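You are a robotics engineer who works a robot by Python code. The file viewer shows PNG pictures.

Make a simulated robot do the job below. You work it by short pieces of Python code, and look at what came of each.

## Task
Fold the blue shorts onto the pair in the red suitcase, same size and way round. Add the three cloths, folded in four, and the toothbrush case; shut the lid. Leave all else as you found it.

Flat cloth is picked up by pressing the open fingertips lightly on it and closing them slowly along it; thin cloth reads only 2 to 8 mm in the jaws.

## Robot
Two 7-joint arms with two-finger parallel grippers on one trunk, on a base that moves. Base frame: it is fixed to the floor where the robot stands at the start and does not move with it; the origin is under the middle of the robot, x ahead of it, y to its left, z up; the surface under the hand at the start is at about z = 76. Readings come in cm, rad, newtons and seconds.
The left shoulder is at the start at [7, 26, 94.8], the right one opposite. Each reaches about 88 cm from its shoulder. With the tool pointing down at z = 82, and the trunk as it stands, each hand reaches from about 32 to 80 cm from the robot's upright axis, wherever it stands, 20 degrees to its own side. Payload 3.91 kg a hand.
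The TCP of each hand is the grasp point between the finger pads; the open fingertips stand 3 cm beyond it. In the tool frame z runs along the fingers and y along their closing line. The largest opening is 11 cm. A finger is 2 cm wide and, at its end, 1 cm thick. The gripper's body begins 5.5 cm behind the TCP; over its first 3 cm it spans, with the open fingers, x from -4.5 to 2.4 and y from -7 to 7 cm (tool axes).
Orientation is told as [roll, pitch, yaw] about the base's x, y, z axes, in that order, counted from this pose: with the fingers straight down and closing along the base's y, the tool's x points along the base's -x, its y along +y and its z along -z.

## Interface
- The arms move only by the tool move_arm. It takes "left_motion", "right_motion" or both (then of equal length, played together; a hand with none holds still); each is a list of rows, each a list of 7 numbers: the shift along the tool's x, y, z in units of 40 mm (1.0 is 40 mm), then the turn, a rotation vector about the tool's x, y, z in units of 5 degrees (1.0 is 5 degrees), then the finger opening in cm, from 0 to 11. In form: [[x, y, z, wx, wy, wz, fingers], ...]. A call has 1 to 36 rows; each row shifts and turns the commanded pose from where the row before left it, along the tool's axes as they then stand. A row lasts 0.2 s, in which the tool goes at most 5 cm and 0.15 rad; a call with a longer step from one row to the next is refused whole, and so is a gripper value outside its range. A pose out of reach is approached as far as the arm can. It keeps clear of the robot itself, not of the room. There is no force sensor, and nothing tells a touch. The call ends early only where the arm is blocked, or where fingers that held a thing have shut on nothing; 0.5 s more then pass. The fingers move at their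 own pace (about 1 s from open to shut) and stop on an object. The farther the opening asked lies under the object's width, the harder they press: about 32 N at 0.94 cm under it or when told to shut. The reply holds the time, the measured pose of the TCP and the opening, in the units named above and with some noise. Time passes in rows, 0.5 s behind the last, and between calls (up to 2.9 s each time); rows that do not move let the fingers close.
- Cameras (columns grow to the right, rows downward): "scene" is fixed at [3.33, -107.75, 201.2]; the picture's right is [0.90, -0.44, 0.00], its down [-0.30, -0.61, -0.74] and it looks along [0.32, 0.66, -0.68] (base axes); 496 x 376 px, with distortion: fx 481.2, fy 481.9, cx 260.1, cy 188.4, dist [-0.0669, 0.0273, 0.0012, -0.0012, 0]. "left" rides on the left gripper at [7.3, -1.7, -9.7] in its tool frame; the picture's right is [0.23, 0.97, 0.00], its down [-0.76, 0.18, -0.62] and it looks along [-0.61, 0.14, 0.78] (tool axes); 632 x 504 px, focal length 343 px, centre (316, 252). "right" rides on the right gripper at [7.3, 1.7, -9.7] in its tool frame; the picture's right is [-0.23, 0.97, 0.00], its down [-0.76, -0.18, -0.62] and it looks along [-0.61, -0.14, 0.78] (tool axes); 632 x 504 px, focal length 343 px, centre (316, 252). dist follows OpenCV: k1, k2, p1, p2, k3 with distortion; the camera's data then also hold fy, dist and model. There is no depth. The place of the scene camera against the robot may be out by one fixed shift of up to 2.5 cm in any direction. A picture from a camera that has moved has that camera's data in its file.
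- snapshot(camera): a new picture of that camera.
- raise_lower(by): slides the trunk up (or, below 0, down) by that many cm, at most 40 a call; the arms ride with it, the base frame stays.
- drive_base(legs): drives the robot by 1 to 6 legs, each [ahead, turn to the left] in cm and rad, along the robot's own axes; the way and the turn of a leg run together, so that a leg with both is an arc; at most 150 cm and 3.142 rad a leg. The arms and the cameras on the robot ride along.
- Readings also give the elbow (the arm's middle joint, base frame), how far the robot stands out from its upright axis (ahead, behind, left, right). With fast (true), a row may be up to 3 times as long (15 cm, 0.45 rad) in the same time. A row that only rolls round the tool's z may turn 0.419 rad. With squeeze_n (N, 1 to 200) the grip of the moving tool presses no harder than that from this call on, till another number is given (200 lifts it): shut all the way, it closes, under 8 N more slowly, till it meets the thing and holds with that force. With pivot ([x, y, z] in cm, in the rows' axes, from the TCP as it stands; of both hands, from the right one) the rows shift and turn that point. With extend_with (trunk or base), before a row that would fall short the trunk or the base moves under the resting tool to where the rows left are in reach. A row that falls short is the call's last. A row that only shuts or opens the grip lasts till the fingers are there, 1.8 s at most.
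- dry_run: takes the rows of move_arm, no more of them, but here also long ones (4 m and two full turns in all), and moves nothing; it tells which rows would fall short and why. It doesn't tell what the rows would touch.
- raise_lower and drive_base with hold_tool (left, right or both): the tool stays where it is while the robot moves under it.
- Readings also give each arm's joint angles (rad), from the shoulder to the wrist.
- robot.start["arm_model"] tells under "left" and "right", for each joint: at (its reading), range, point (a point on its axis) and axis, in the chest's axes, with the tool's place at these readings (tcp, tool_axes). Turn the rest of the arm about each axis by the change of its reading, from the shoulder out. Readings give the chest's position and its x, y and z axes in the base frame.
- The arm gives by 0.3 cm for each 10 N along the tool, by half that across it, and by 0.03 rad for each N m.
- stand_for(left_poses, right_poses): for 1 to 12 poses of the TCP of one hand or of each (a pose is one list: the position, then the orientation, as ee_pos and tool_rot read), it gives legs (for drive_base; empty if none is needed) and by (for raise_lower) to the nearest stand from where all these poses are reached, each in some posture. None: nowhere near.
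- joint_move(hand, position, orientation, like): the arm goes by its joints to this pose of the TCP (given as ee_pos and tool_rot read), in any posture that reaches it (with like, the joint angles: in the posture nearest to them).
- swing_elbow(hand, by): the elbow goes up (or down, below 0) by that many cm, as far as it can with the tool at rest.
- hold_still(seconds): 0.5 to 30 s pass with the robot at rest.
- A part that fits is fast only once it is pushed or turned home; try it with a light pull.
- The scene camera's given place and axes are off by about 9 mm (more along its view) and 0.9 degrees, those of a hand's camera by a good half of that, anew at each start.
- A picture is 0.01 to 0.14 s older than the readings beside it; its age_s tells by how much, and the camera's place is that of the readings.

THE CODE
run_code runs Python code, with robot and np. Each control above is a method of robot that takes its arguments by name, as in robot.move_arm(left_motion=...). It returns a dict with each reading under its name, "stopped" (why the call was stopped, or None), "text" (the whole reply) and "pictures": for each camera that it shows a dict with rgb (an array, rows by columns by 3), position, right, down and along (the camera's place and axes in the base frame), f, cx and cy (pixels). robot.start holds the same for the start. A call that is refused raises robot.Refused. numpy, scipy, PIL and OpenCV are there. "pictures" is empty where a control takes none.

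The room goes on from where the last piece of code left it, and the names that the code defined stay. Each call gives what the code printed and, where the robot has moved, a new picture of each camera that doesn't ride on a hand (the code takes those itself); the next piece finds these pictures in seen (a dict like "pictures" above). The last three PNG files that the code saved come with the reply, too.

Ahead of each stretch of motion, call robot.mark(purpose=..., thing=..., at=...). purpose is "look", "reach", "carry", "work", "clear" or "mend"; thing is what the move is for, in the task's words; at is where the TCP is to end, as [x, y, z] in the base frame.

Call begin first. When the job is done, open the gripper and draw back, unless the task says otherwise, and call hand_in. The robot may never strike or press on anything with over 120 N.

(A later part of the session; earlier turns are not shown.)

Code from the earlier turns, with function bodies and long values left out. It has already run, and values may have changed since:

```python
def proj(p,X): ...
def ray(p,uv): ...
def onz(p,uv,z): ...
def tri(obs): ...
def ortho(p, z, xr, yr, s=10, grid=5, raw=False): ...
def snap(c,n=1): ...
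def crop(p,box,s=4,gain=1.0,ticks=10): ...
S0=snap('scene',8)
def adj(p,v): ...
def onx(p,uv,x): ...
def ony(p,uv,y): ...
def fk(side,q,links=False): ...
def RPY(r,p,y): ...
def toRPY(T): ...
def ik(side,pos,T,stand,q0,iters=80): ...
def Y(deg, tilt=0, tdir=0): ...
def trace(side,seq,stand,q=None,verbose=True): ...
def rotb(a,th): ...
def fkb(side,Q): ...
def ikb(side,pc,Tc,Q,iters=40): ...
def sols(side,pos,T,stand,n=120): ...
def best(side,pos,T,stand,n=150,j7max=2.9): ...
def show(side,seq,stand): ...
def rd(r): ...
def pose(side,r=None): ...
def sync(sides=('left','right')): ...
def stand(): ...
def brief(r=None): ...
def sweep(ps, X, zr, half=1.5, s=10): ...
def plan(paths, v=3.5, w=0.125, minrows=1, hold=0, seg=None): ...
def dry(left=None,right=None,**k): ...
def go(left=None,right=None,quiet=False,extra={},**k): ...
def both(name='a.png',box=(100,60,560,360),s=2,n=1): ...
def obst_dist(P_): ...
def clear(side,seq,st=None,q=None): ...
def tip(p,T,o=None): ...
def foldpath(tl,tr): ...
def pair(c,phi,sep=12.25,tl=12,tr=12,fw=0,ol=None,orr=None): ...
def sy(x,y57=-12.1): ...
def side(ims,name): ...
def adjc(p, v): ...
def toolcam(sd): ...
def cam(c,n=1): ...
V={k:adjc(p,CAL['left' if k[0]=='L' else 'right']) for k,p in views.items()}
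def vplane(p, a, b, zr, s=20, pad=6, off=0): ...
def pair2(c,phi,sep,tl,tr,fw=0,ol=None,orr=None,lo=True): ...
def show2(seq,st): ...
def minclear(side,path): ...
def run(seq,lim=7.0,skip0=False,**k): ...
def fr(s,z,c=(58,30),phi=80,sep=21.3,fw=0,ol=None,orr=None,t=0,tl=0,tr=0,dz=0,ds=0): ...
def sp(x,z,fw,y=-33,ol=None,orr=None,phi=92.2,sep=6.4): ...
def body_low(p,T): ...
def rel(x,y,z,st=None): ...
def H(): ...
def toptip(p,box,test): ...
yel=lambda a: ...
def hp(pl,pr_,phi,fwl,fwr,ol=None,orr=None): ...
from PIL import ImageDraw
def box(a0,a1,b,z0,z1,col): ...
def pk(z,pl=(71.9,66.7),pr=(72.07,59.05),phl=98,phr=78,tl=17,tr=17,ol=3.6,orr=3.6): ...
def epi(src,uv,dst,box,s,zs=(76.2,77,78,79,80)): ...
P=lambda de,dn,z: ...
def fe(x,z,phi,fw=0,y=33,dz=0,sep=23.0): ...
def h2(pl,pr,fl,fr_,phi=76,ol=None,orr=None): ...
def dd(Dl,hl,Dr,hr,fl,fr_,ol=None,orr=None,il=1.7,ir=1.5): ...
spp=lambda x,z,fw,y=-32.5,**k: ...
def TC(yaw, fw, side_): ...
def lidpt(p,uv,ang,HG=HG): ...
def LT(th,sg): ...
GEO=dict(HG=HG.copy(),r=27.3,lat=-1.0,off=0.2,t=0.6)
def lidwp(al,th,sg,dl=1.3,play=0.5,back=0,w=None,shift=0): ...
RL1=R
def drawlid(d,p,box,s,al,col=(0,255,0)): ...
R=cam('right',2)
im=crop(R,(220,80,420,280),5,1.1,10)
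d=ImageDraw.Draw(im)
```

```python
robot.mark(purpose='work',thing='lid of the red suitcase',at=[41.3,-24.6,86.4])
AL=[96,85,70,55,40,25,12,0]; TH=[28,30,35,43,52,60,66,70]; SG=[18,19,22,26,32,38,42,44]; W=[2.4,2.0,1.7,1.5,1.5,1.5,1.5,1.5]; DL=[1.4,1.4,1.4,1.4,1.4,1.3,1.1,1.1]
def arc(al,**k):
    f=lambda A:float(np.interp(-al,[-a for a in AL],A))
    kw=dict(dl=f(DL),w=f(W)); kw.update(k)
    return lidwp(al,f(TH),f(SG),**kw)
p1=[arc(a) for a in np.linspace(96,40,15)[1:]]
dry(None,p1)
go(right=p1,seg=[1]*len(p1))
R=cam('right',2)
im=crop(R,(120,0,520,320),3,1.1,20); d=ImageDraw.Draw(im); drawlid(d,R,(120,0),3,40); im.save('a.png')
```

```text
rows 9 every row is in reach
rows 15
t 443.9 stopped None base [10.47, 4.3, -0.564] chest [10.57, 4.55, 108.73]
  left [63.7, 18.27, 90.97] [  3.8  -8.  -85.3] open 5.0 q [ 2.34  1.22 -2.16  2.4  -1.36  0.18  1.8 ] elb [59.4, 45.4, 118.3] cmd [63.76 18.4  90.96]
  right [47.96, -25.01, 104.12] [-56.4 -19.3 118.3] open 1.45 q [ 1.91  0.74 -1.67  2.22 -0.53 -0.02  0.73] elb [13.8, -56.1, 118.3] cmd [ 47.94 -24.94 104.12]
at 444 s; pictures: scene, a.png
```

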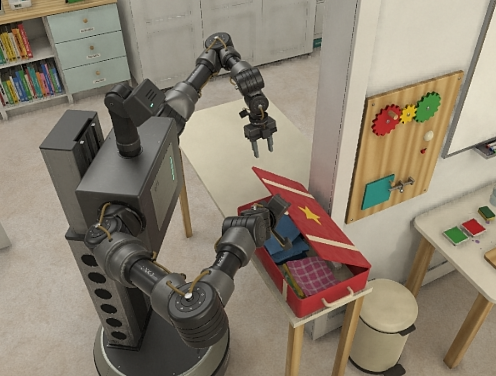

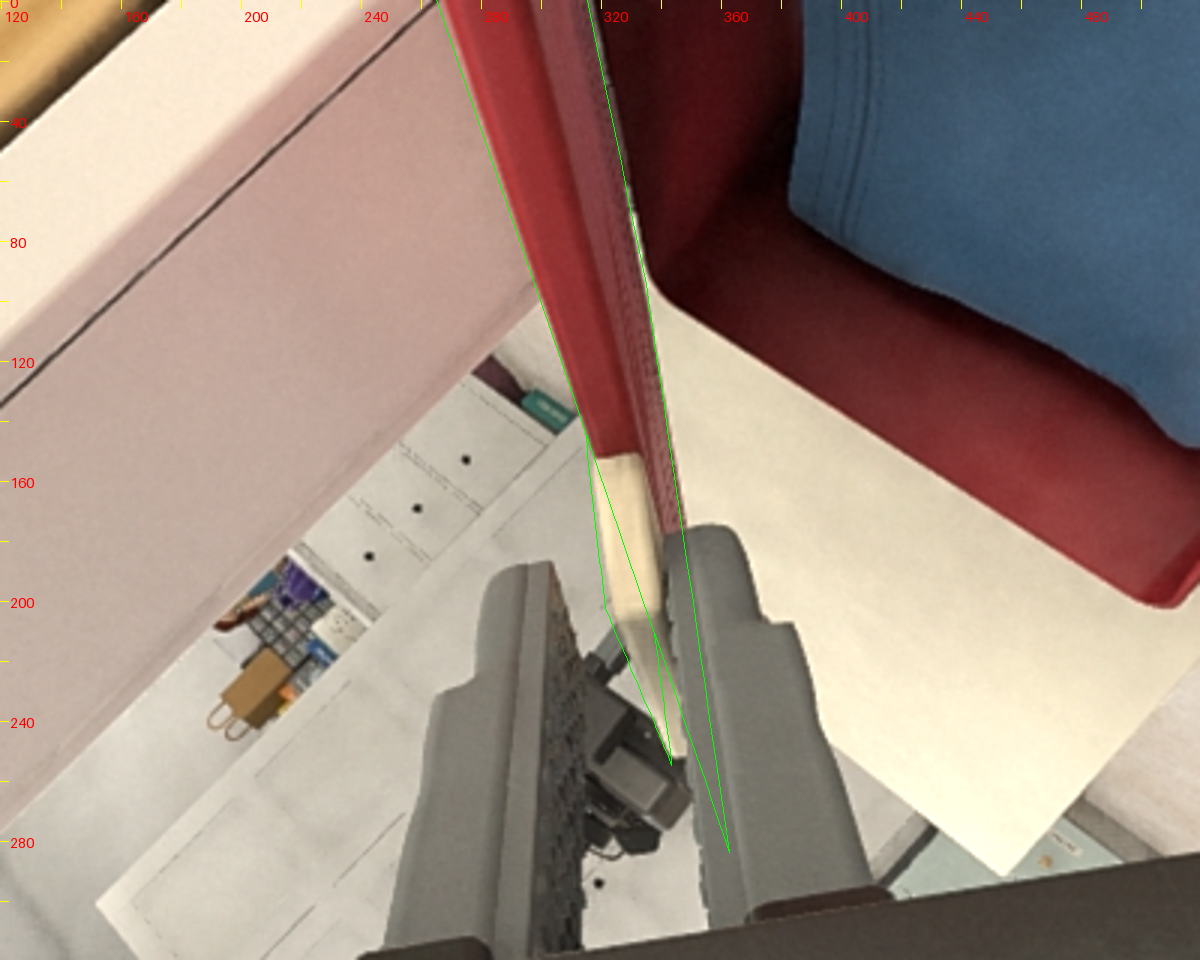

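```python
p2=[arc(a) for a in (36,32,28,24,20,16,12.5,9.5,7,5)]
dry(None,p2+[arc(0)])
go(right=p2,seg=[1]*len(p2))
R=cam('right',2); S=cam('scene',2)
im=crop(R,(120,0,560,320),3,1.1,20); d=ImageDraw.Draw(im); drawlid(d,R,(120,0),3,5); im.save('a.png')
```

```text
rows 7 every row is in reach
rows 11
t 446.4 stopped None base [10.47, 4.3, -0.564] chest [10.57, 4.55, 108.74]
  left [63.7, 18.27, 90.97] [  3.8  -8.  -85.3] open 5.0 q [ 2.34  1.22 -2.16  2.4  -1.36  0.18  1.8 ] elb [59.4, 45.4, 118.3] cmd [63.76 18.4  90.96]
  right [41.52, -25.69, 88.63] [-73.7 -14.6 133.2] open 1.48 q [ 1.31  0.97 -1.77  2.26 -0.07  0.02 -0.13] elb [6.1, -58.3, 102.0] cmd [ 41.5  -25.65  88.62]
at 446 s; pictures: scene, a.png
```

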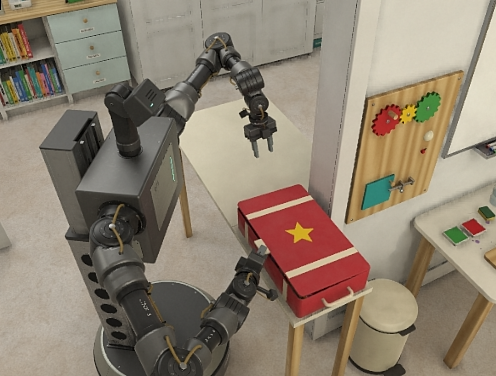

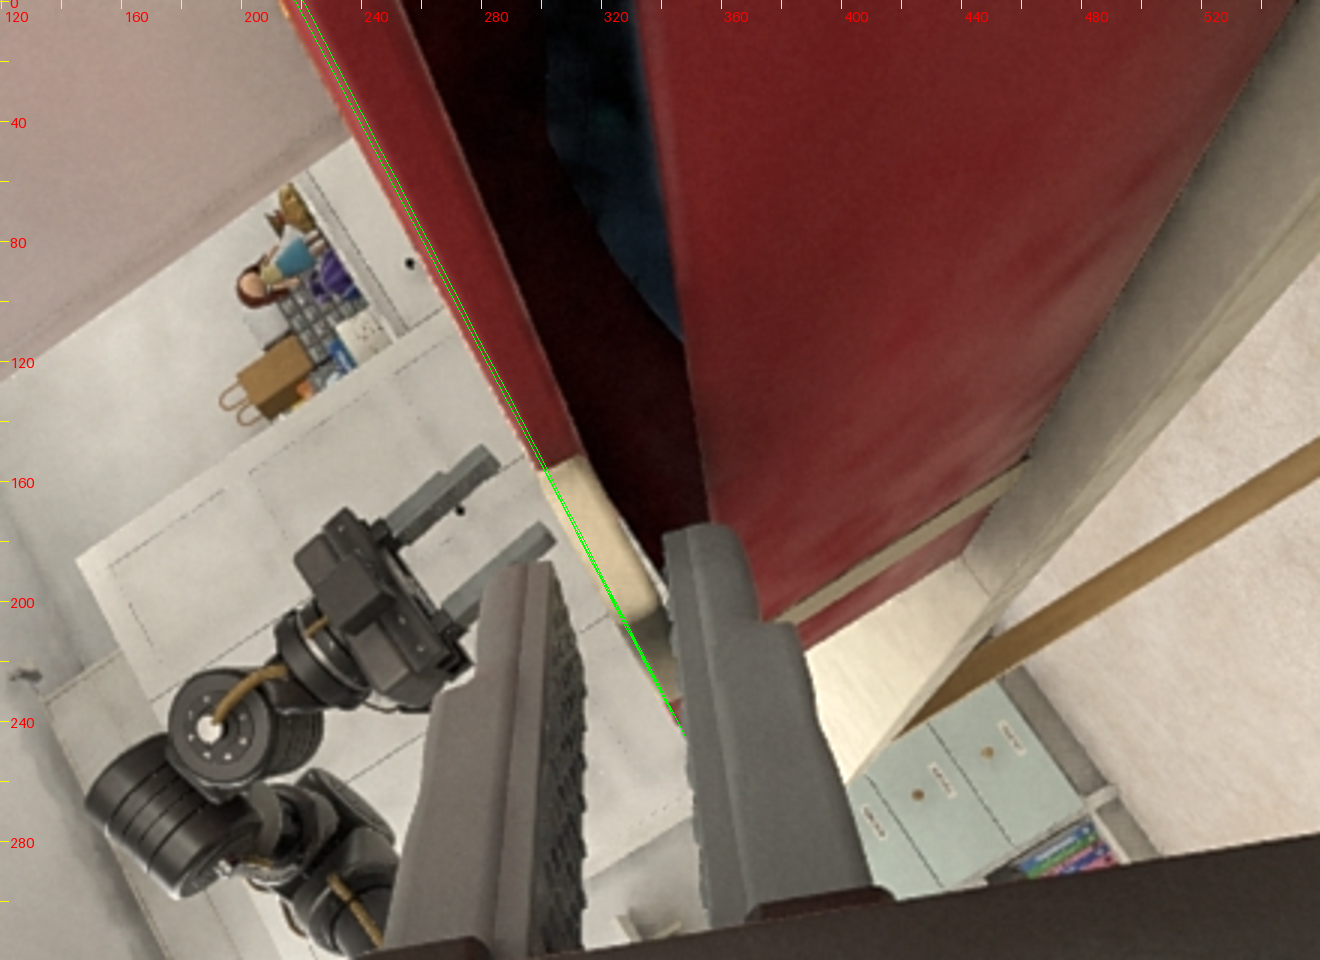

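```python
p3=[arc(a) for a in (3.3,1.8,0.7,0)]
go(right=p3,seg=[1]*len(p3))
R=cam('right',2)
im=crop(R,(200,0,480,280),4,1.4,20); im.save('a.png')
```

```text
rows 5
t 447.6 stopped None base [10.48, 4.3, -0.564] chest [10.53, 4.6, 108.83]
  left [63.67, 18.32, 90.99] [  3.8  -8.  -85.3] open 5.0 q [ 2.34  1.22 -2.16  2.4  -1.36  0.17  1.8 ] elb [59.4, 45.4, 118.3] cmd [63.76 18.4  90.96]
  right [41.46, -25.67, 86.57] [-75.8 -13.6 134.3] open 1.55 q [ 1.25  0.96 -1.8   2.22  0.    0.06 -0.22] elb [6.1, -58.0, 100.6] cmd [ 41.41 -25.68  86.2 ]
at 448 s; pictures: scene, a.png
```

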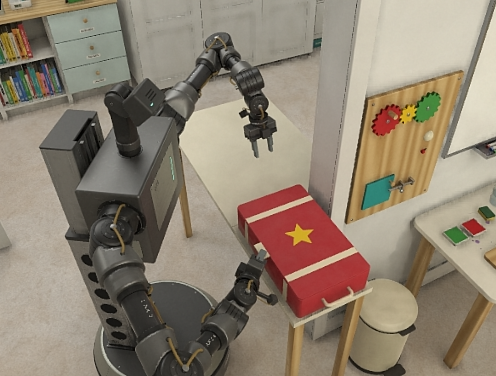

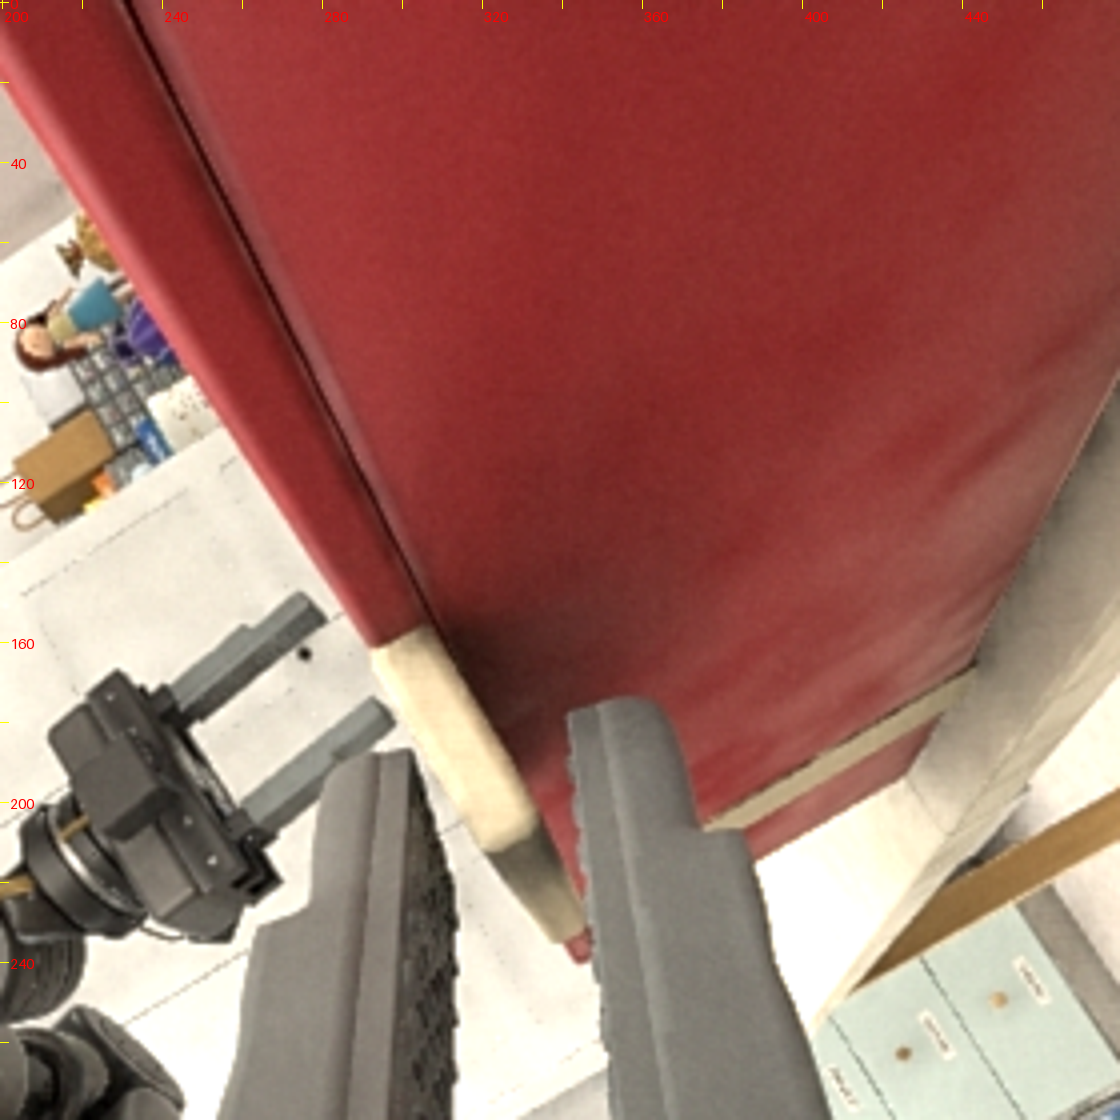

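```python
robot.mark(purpose='clear',thing='lid of the red suitcase',at=[35.5,-33,90])
w1=arc(0,back=1.5,w=3.2,shift=0.4); w2=arc(0,back=5,w=5,shift=0.6); w3=arc(0,back=10,w=6,shift=1.2)
print(np.round(w3[0],1)); dry(None,[w1,w2,w3])
go(right=[w1,w2,w3],seg=[3,2,3])
R=cam('right',2); S=cam('scene',3); L=cam('left',1)
crop(R,(120,0,520,300),3,1.3,20).save('a.png')
side([crop(S,(225,170,390,335),5,1.15,10),crop(S0,(225,170,390,335),5,1.15,10)],'b.png')
side([crop(S,(0,0,496,376),2,1.1,50),crop(S0,(0,0,496,376),2,1.1,50)],'c.png')
```

```text
[ 35.3 -32.9  89.8]
rows 3 every row is in reach
rows 9
t 450.4 stopped None base [10.48, 4.3, -0.564] chest [10.57, 4.56, 108.81]
  left [63.7, 18.27, 90.97] [  3.8  -8.  -85.3] open 5.0 q [ 2.34  1.22 -2.16  2.4  -1.36  0.17  1.8 ] elb [59.4, 45.4, 118.3] cmd [63.76 18.4  90.96]
  right [35.27, -32.84, 89.73] [-75.3 -13.8 134.4] open 6.03 q [ 1.32  1.24 -1.76  2.26 -0.1   0.31 -0.2 ] elb [-4.0, -58.3, 104.5] cmd [ 35.34 -32.87  89.79]
at 450 s; pictures: scene, a.png, b.png, c.png
```

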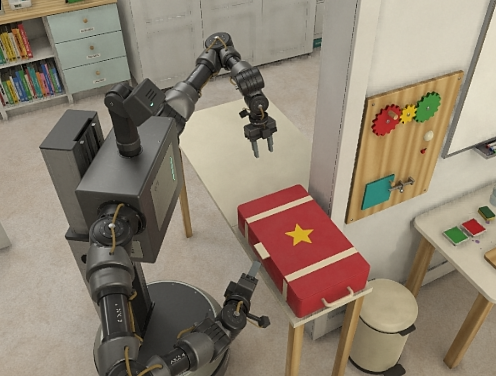

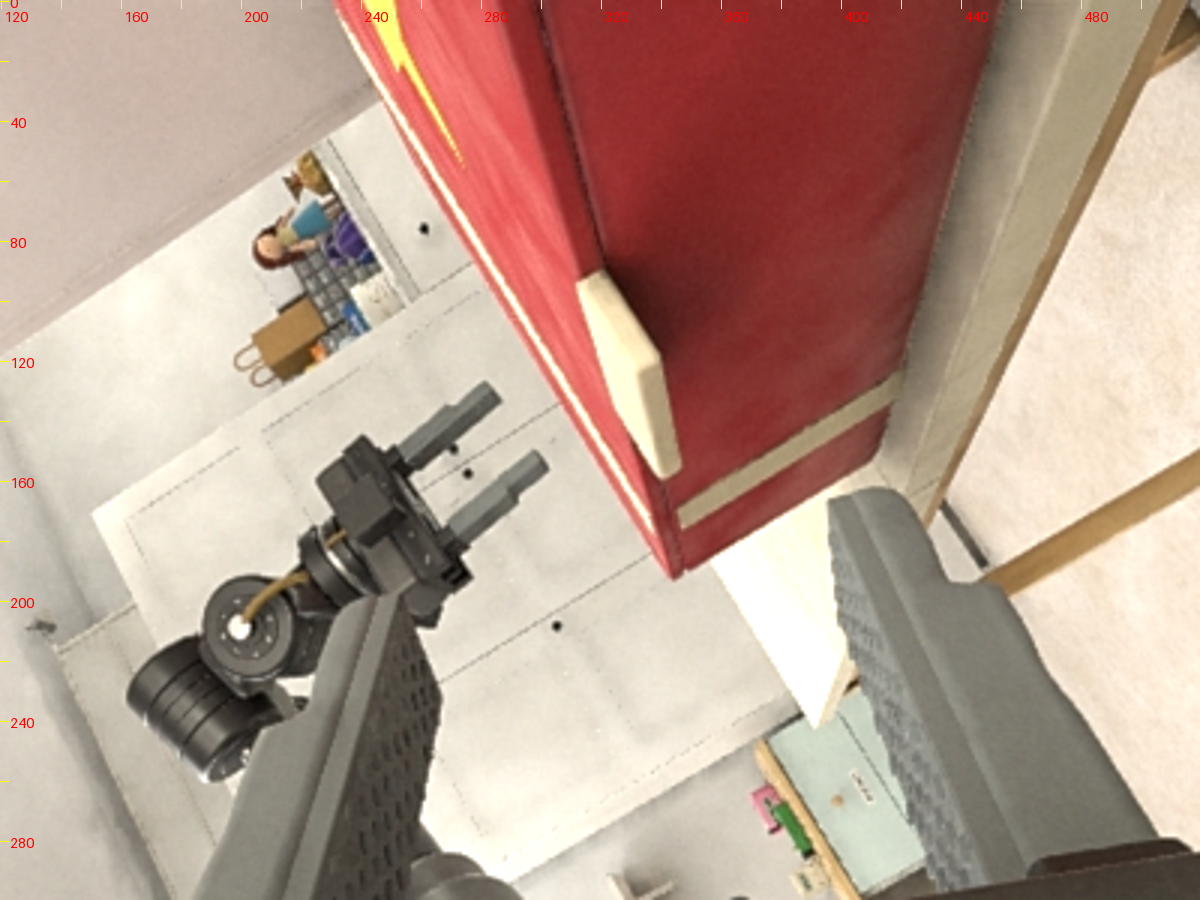

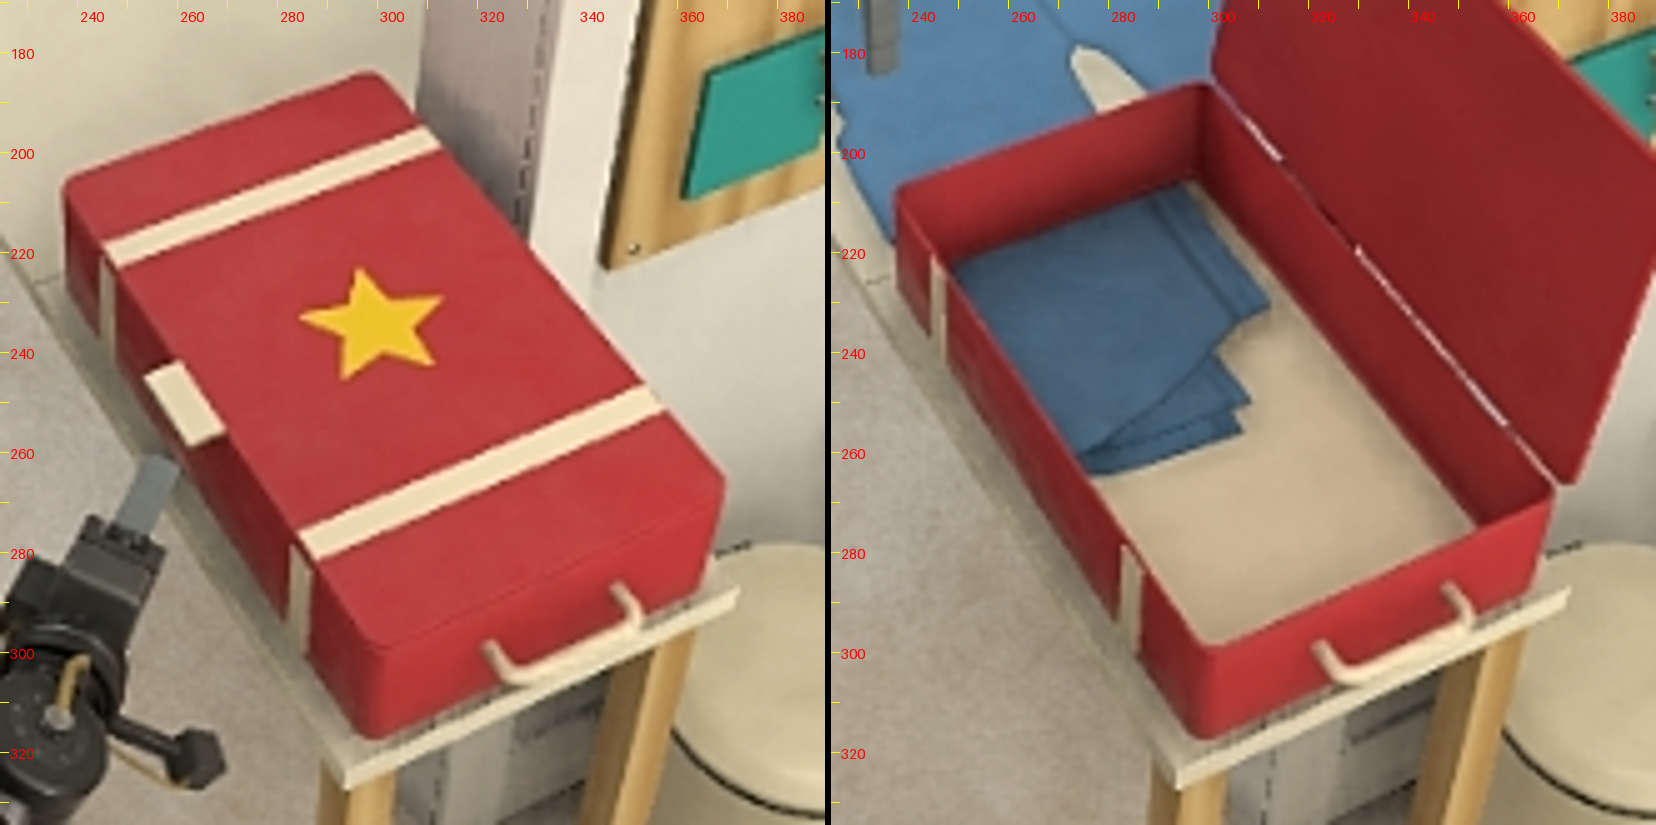

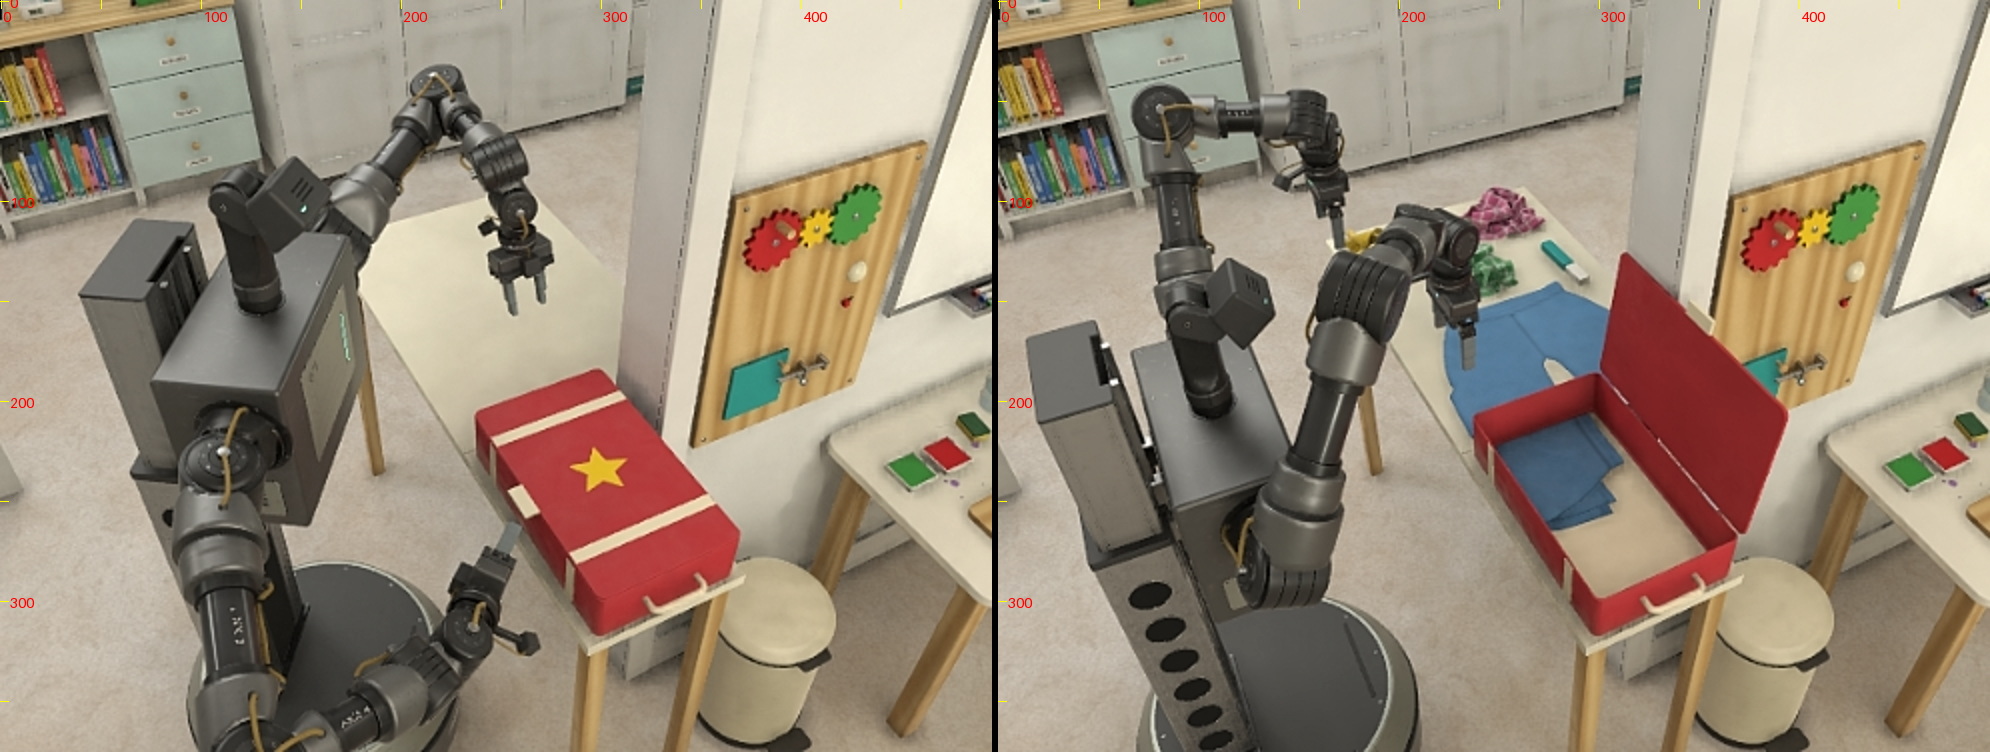

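Request:
hand_in()

```text
Handed in.
```

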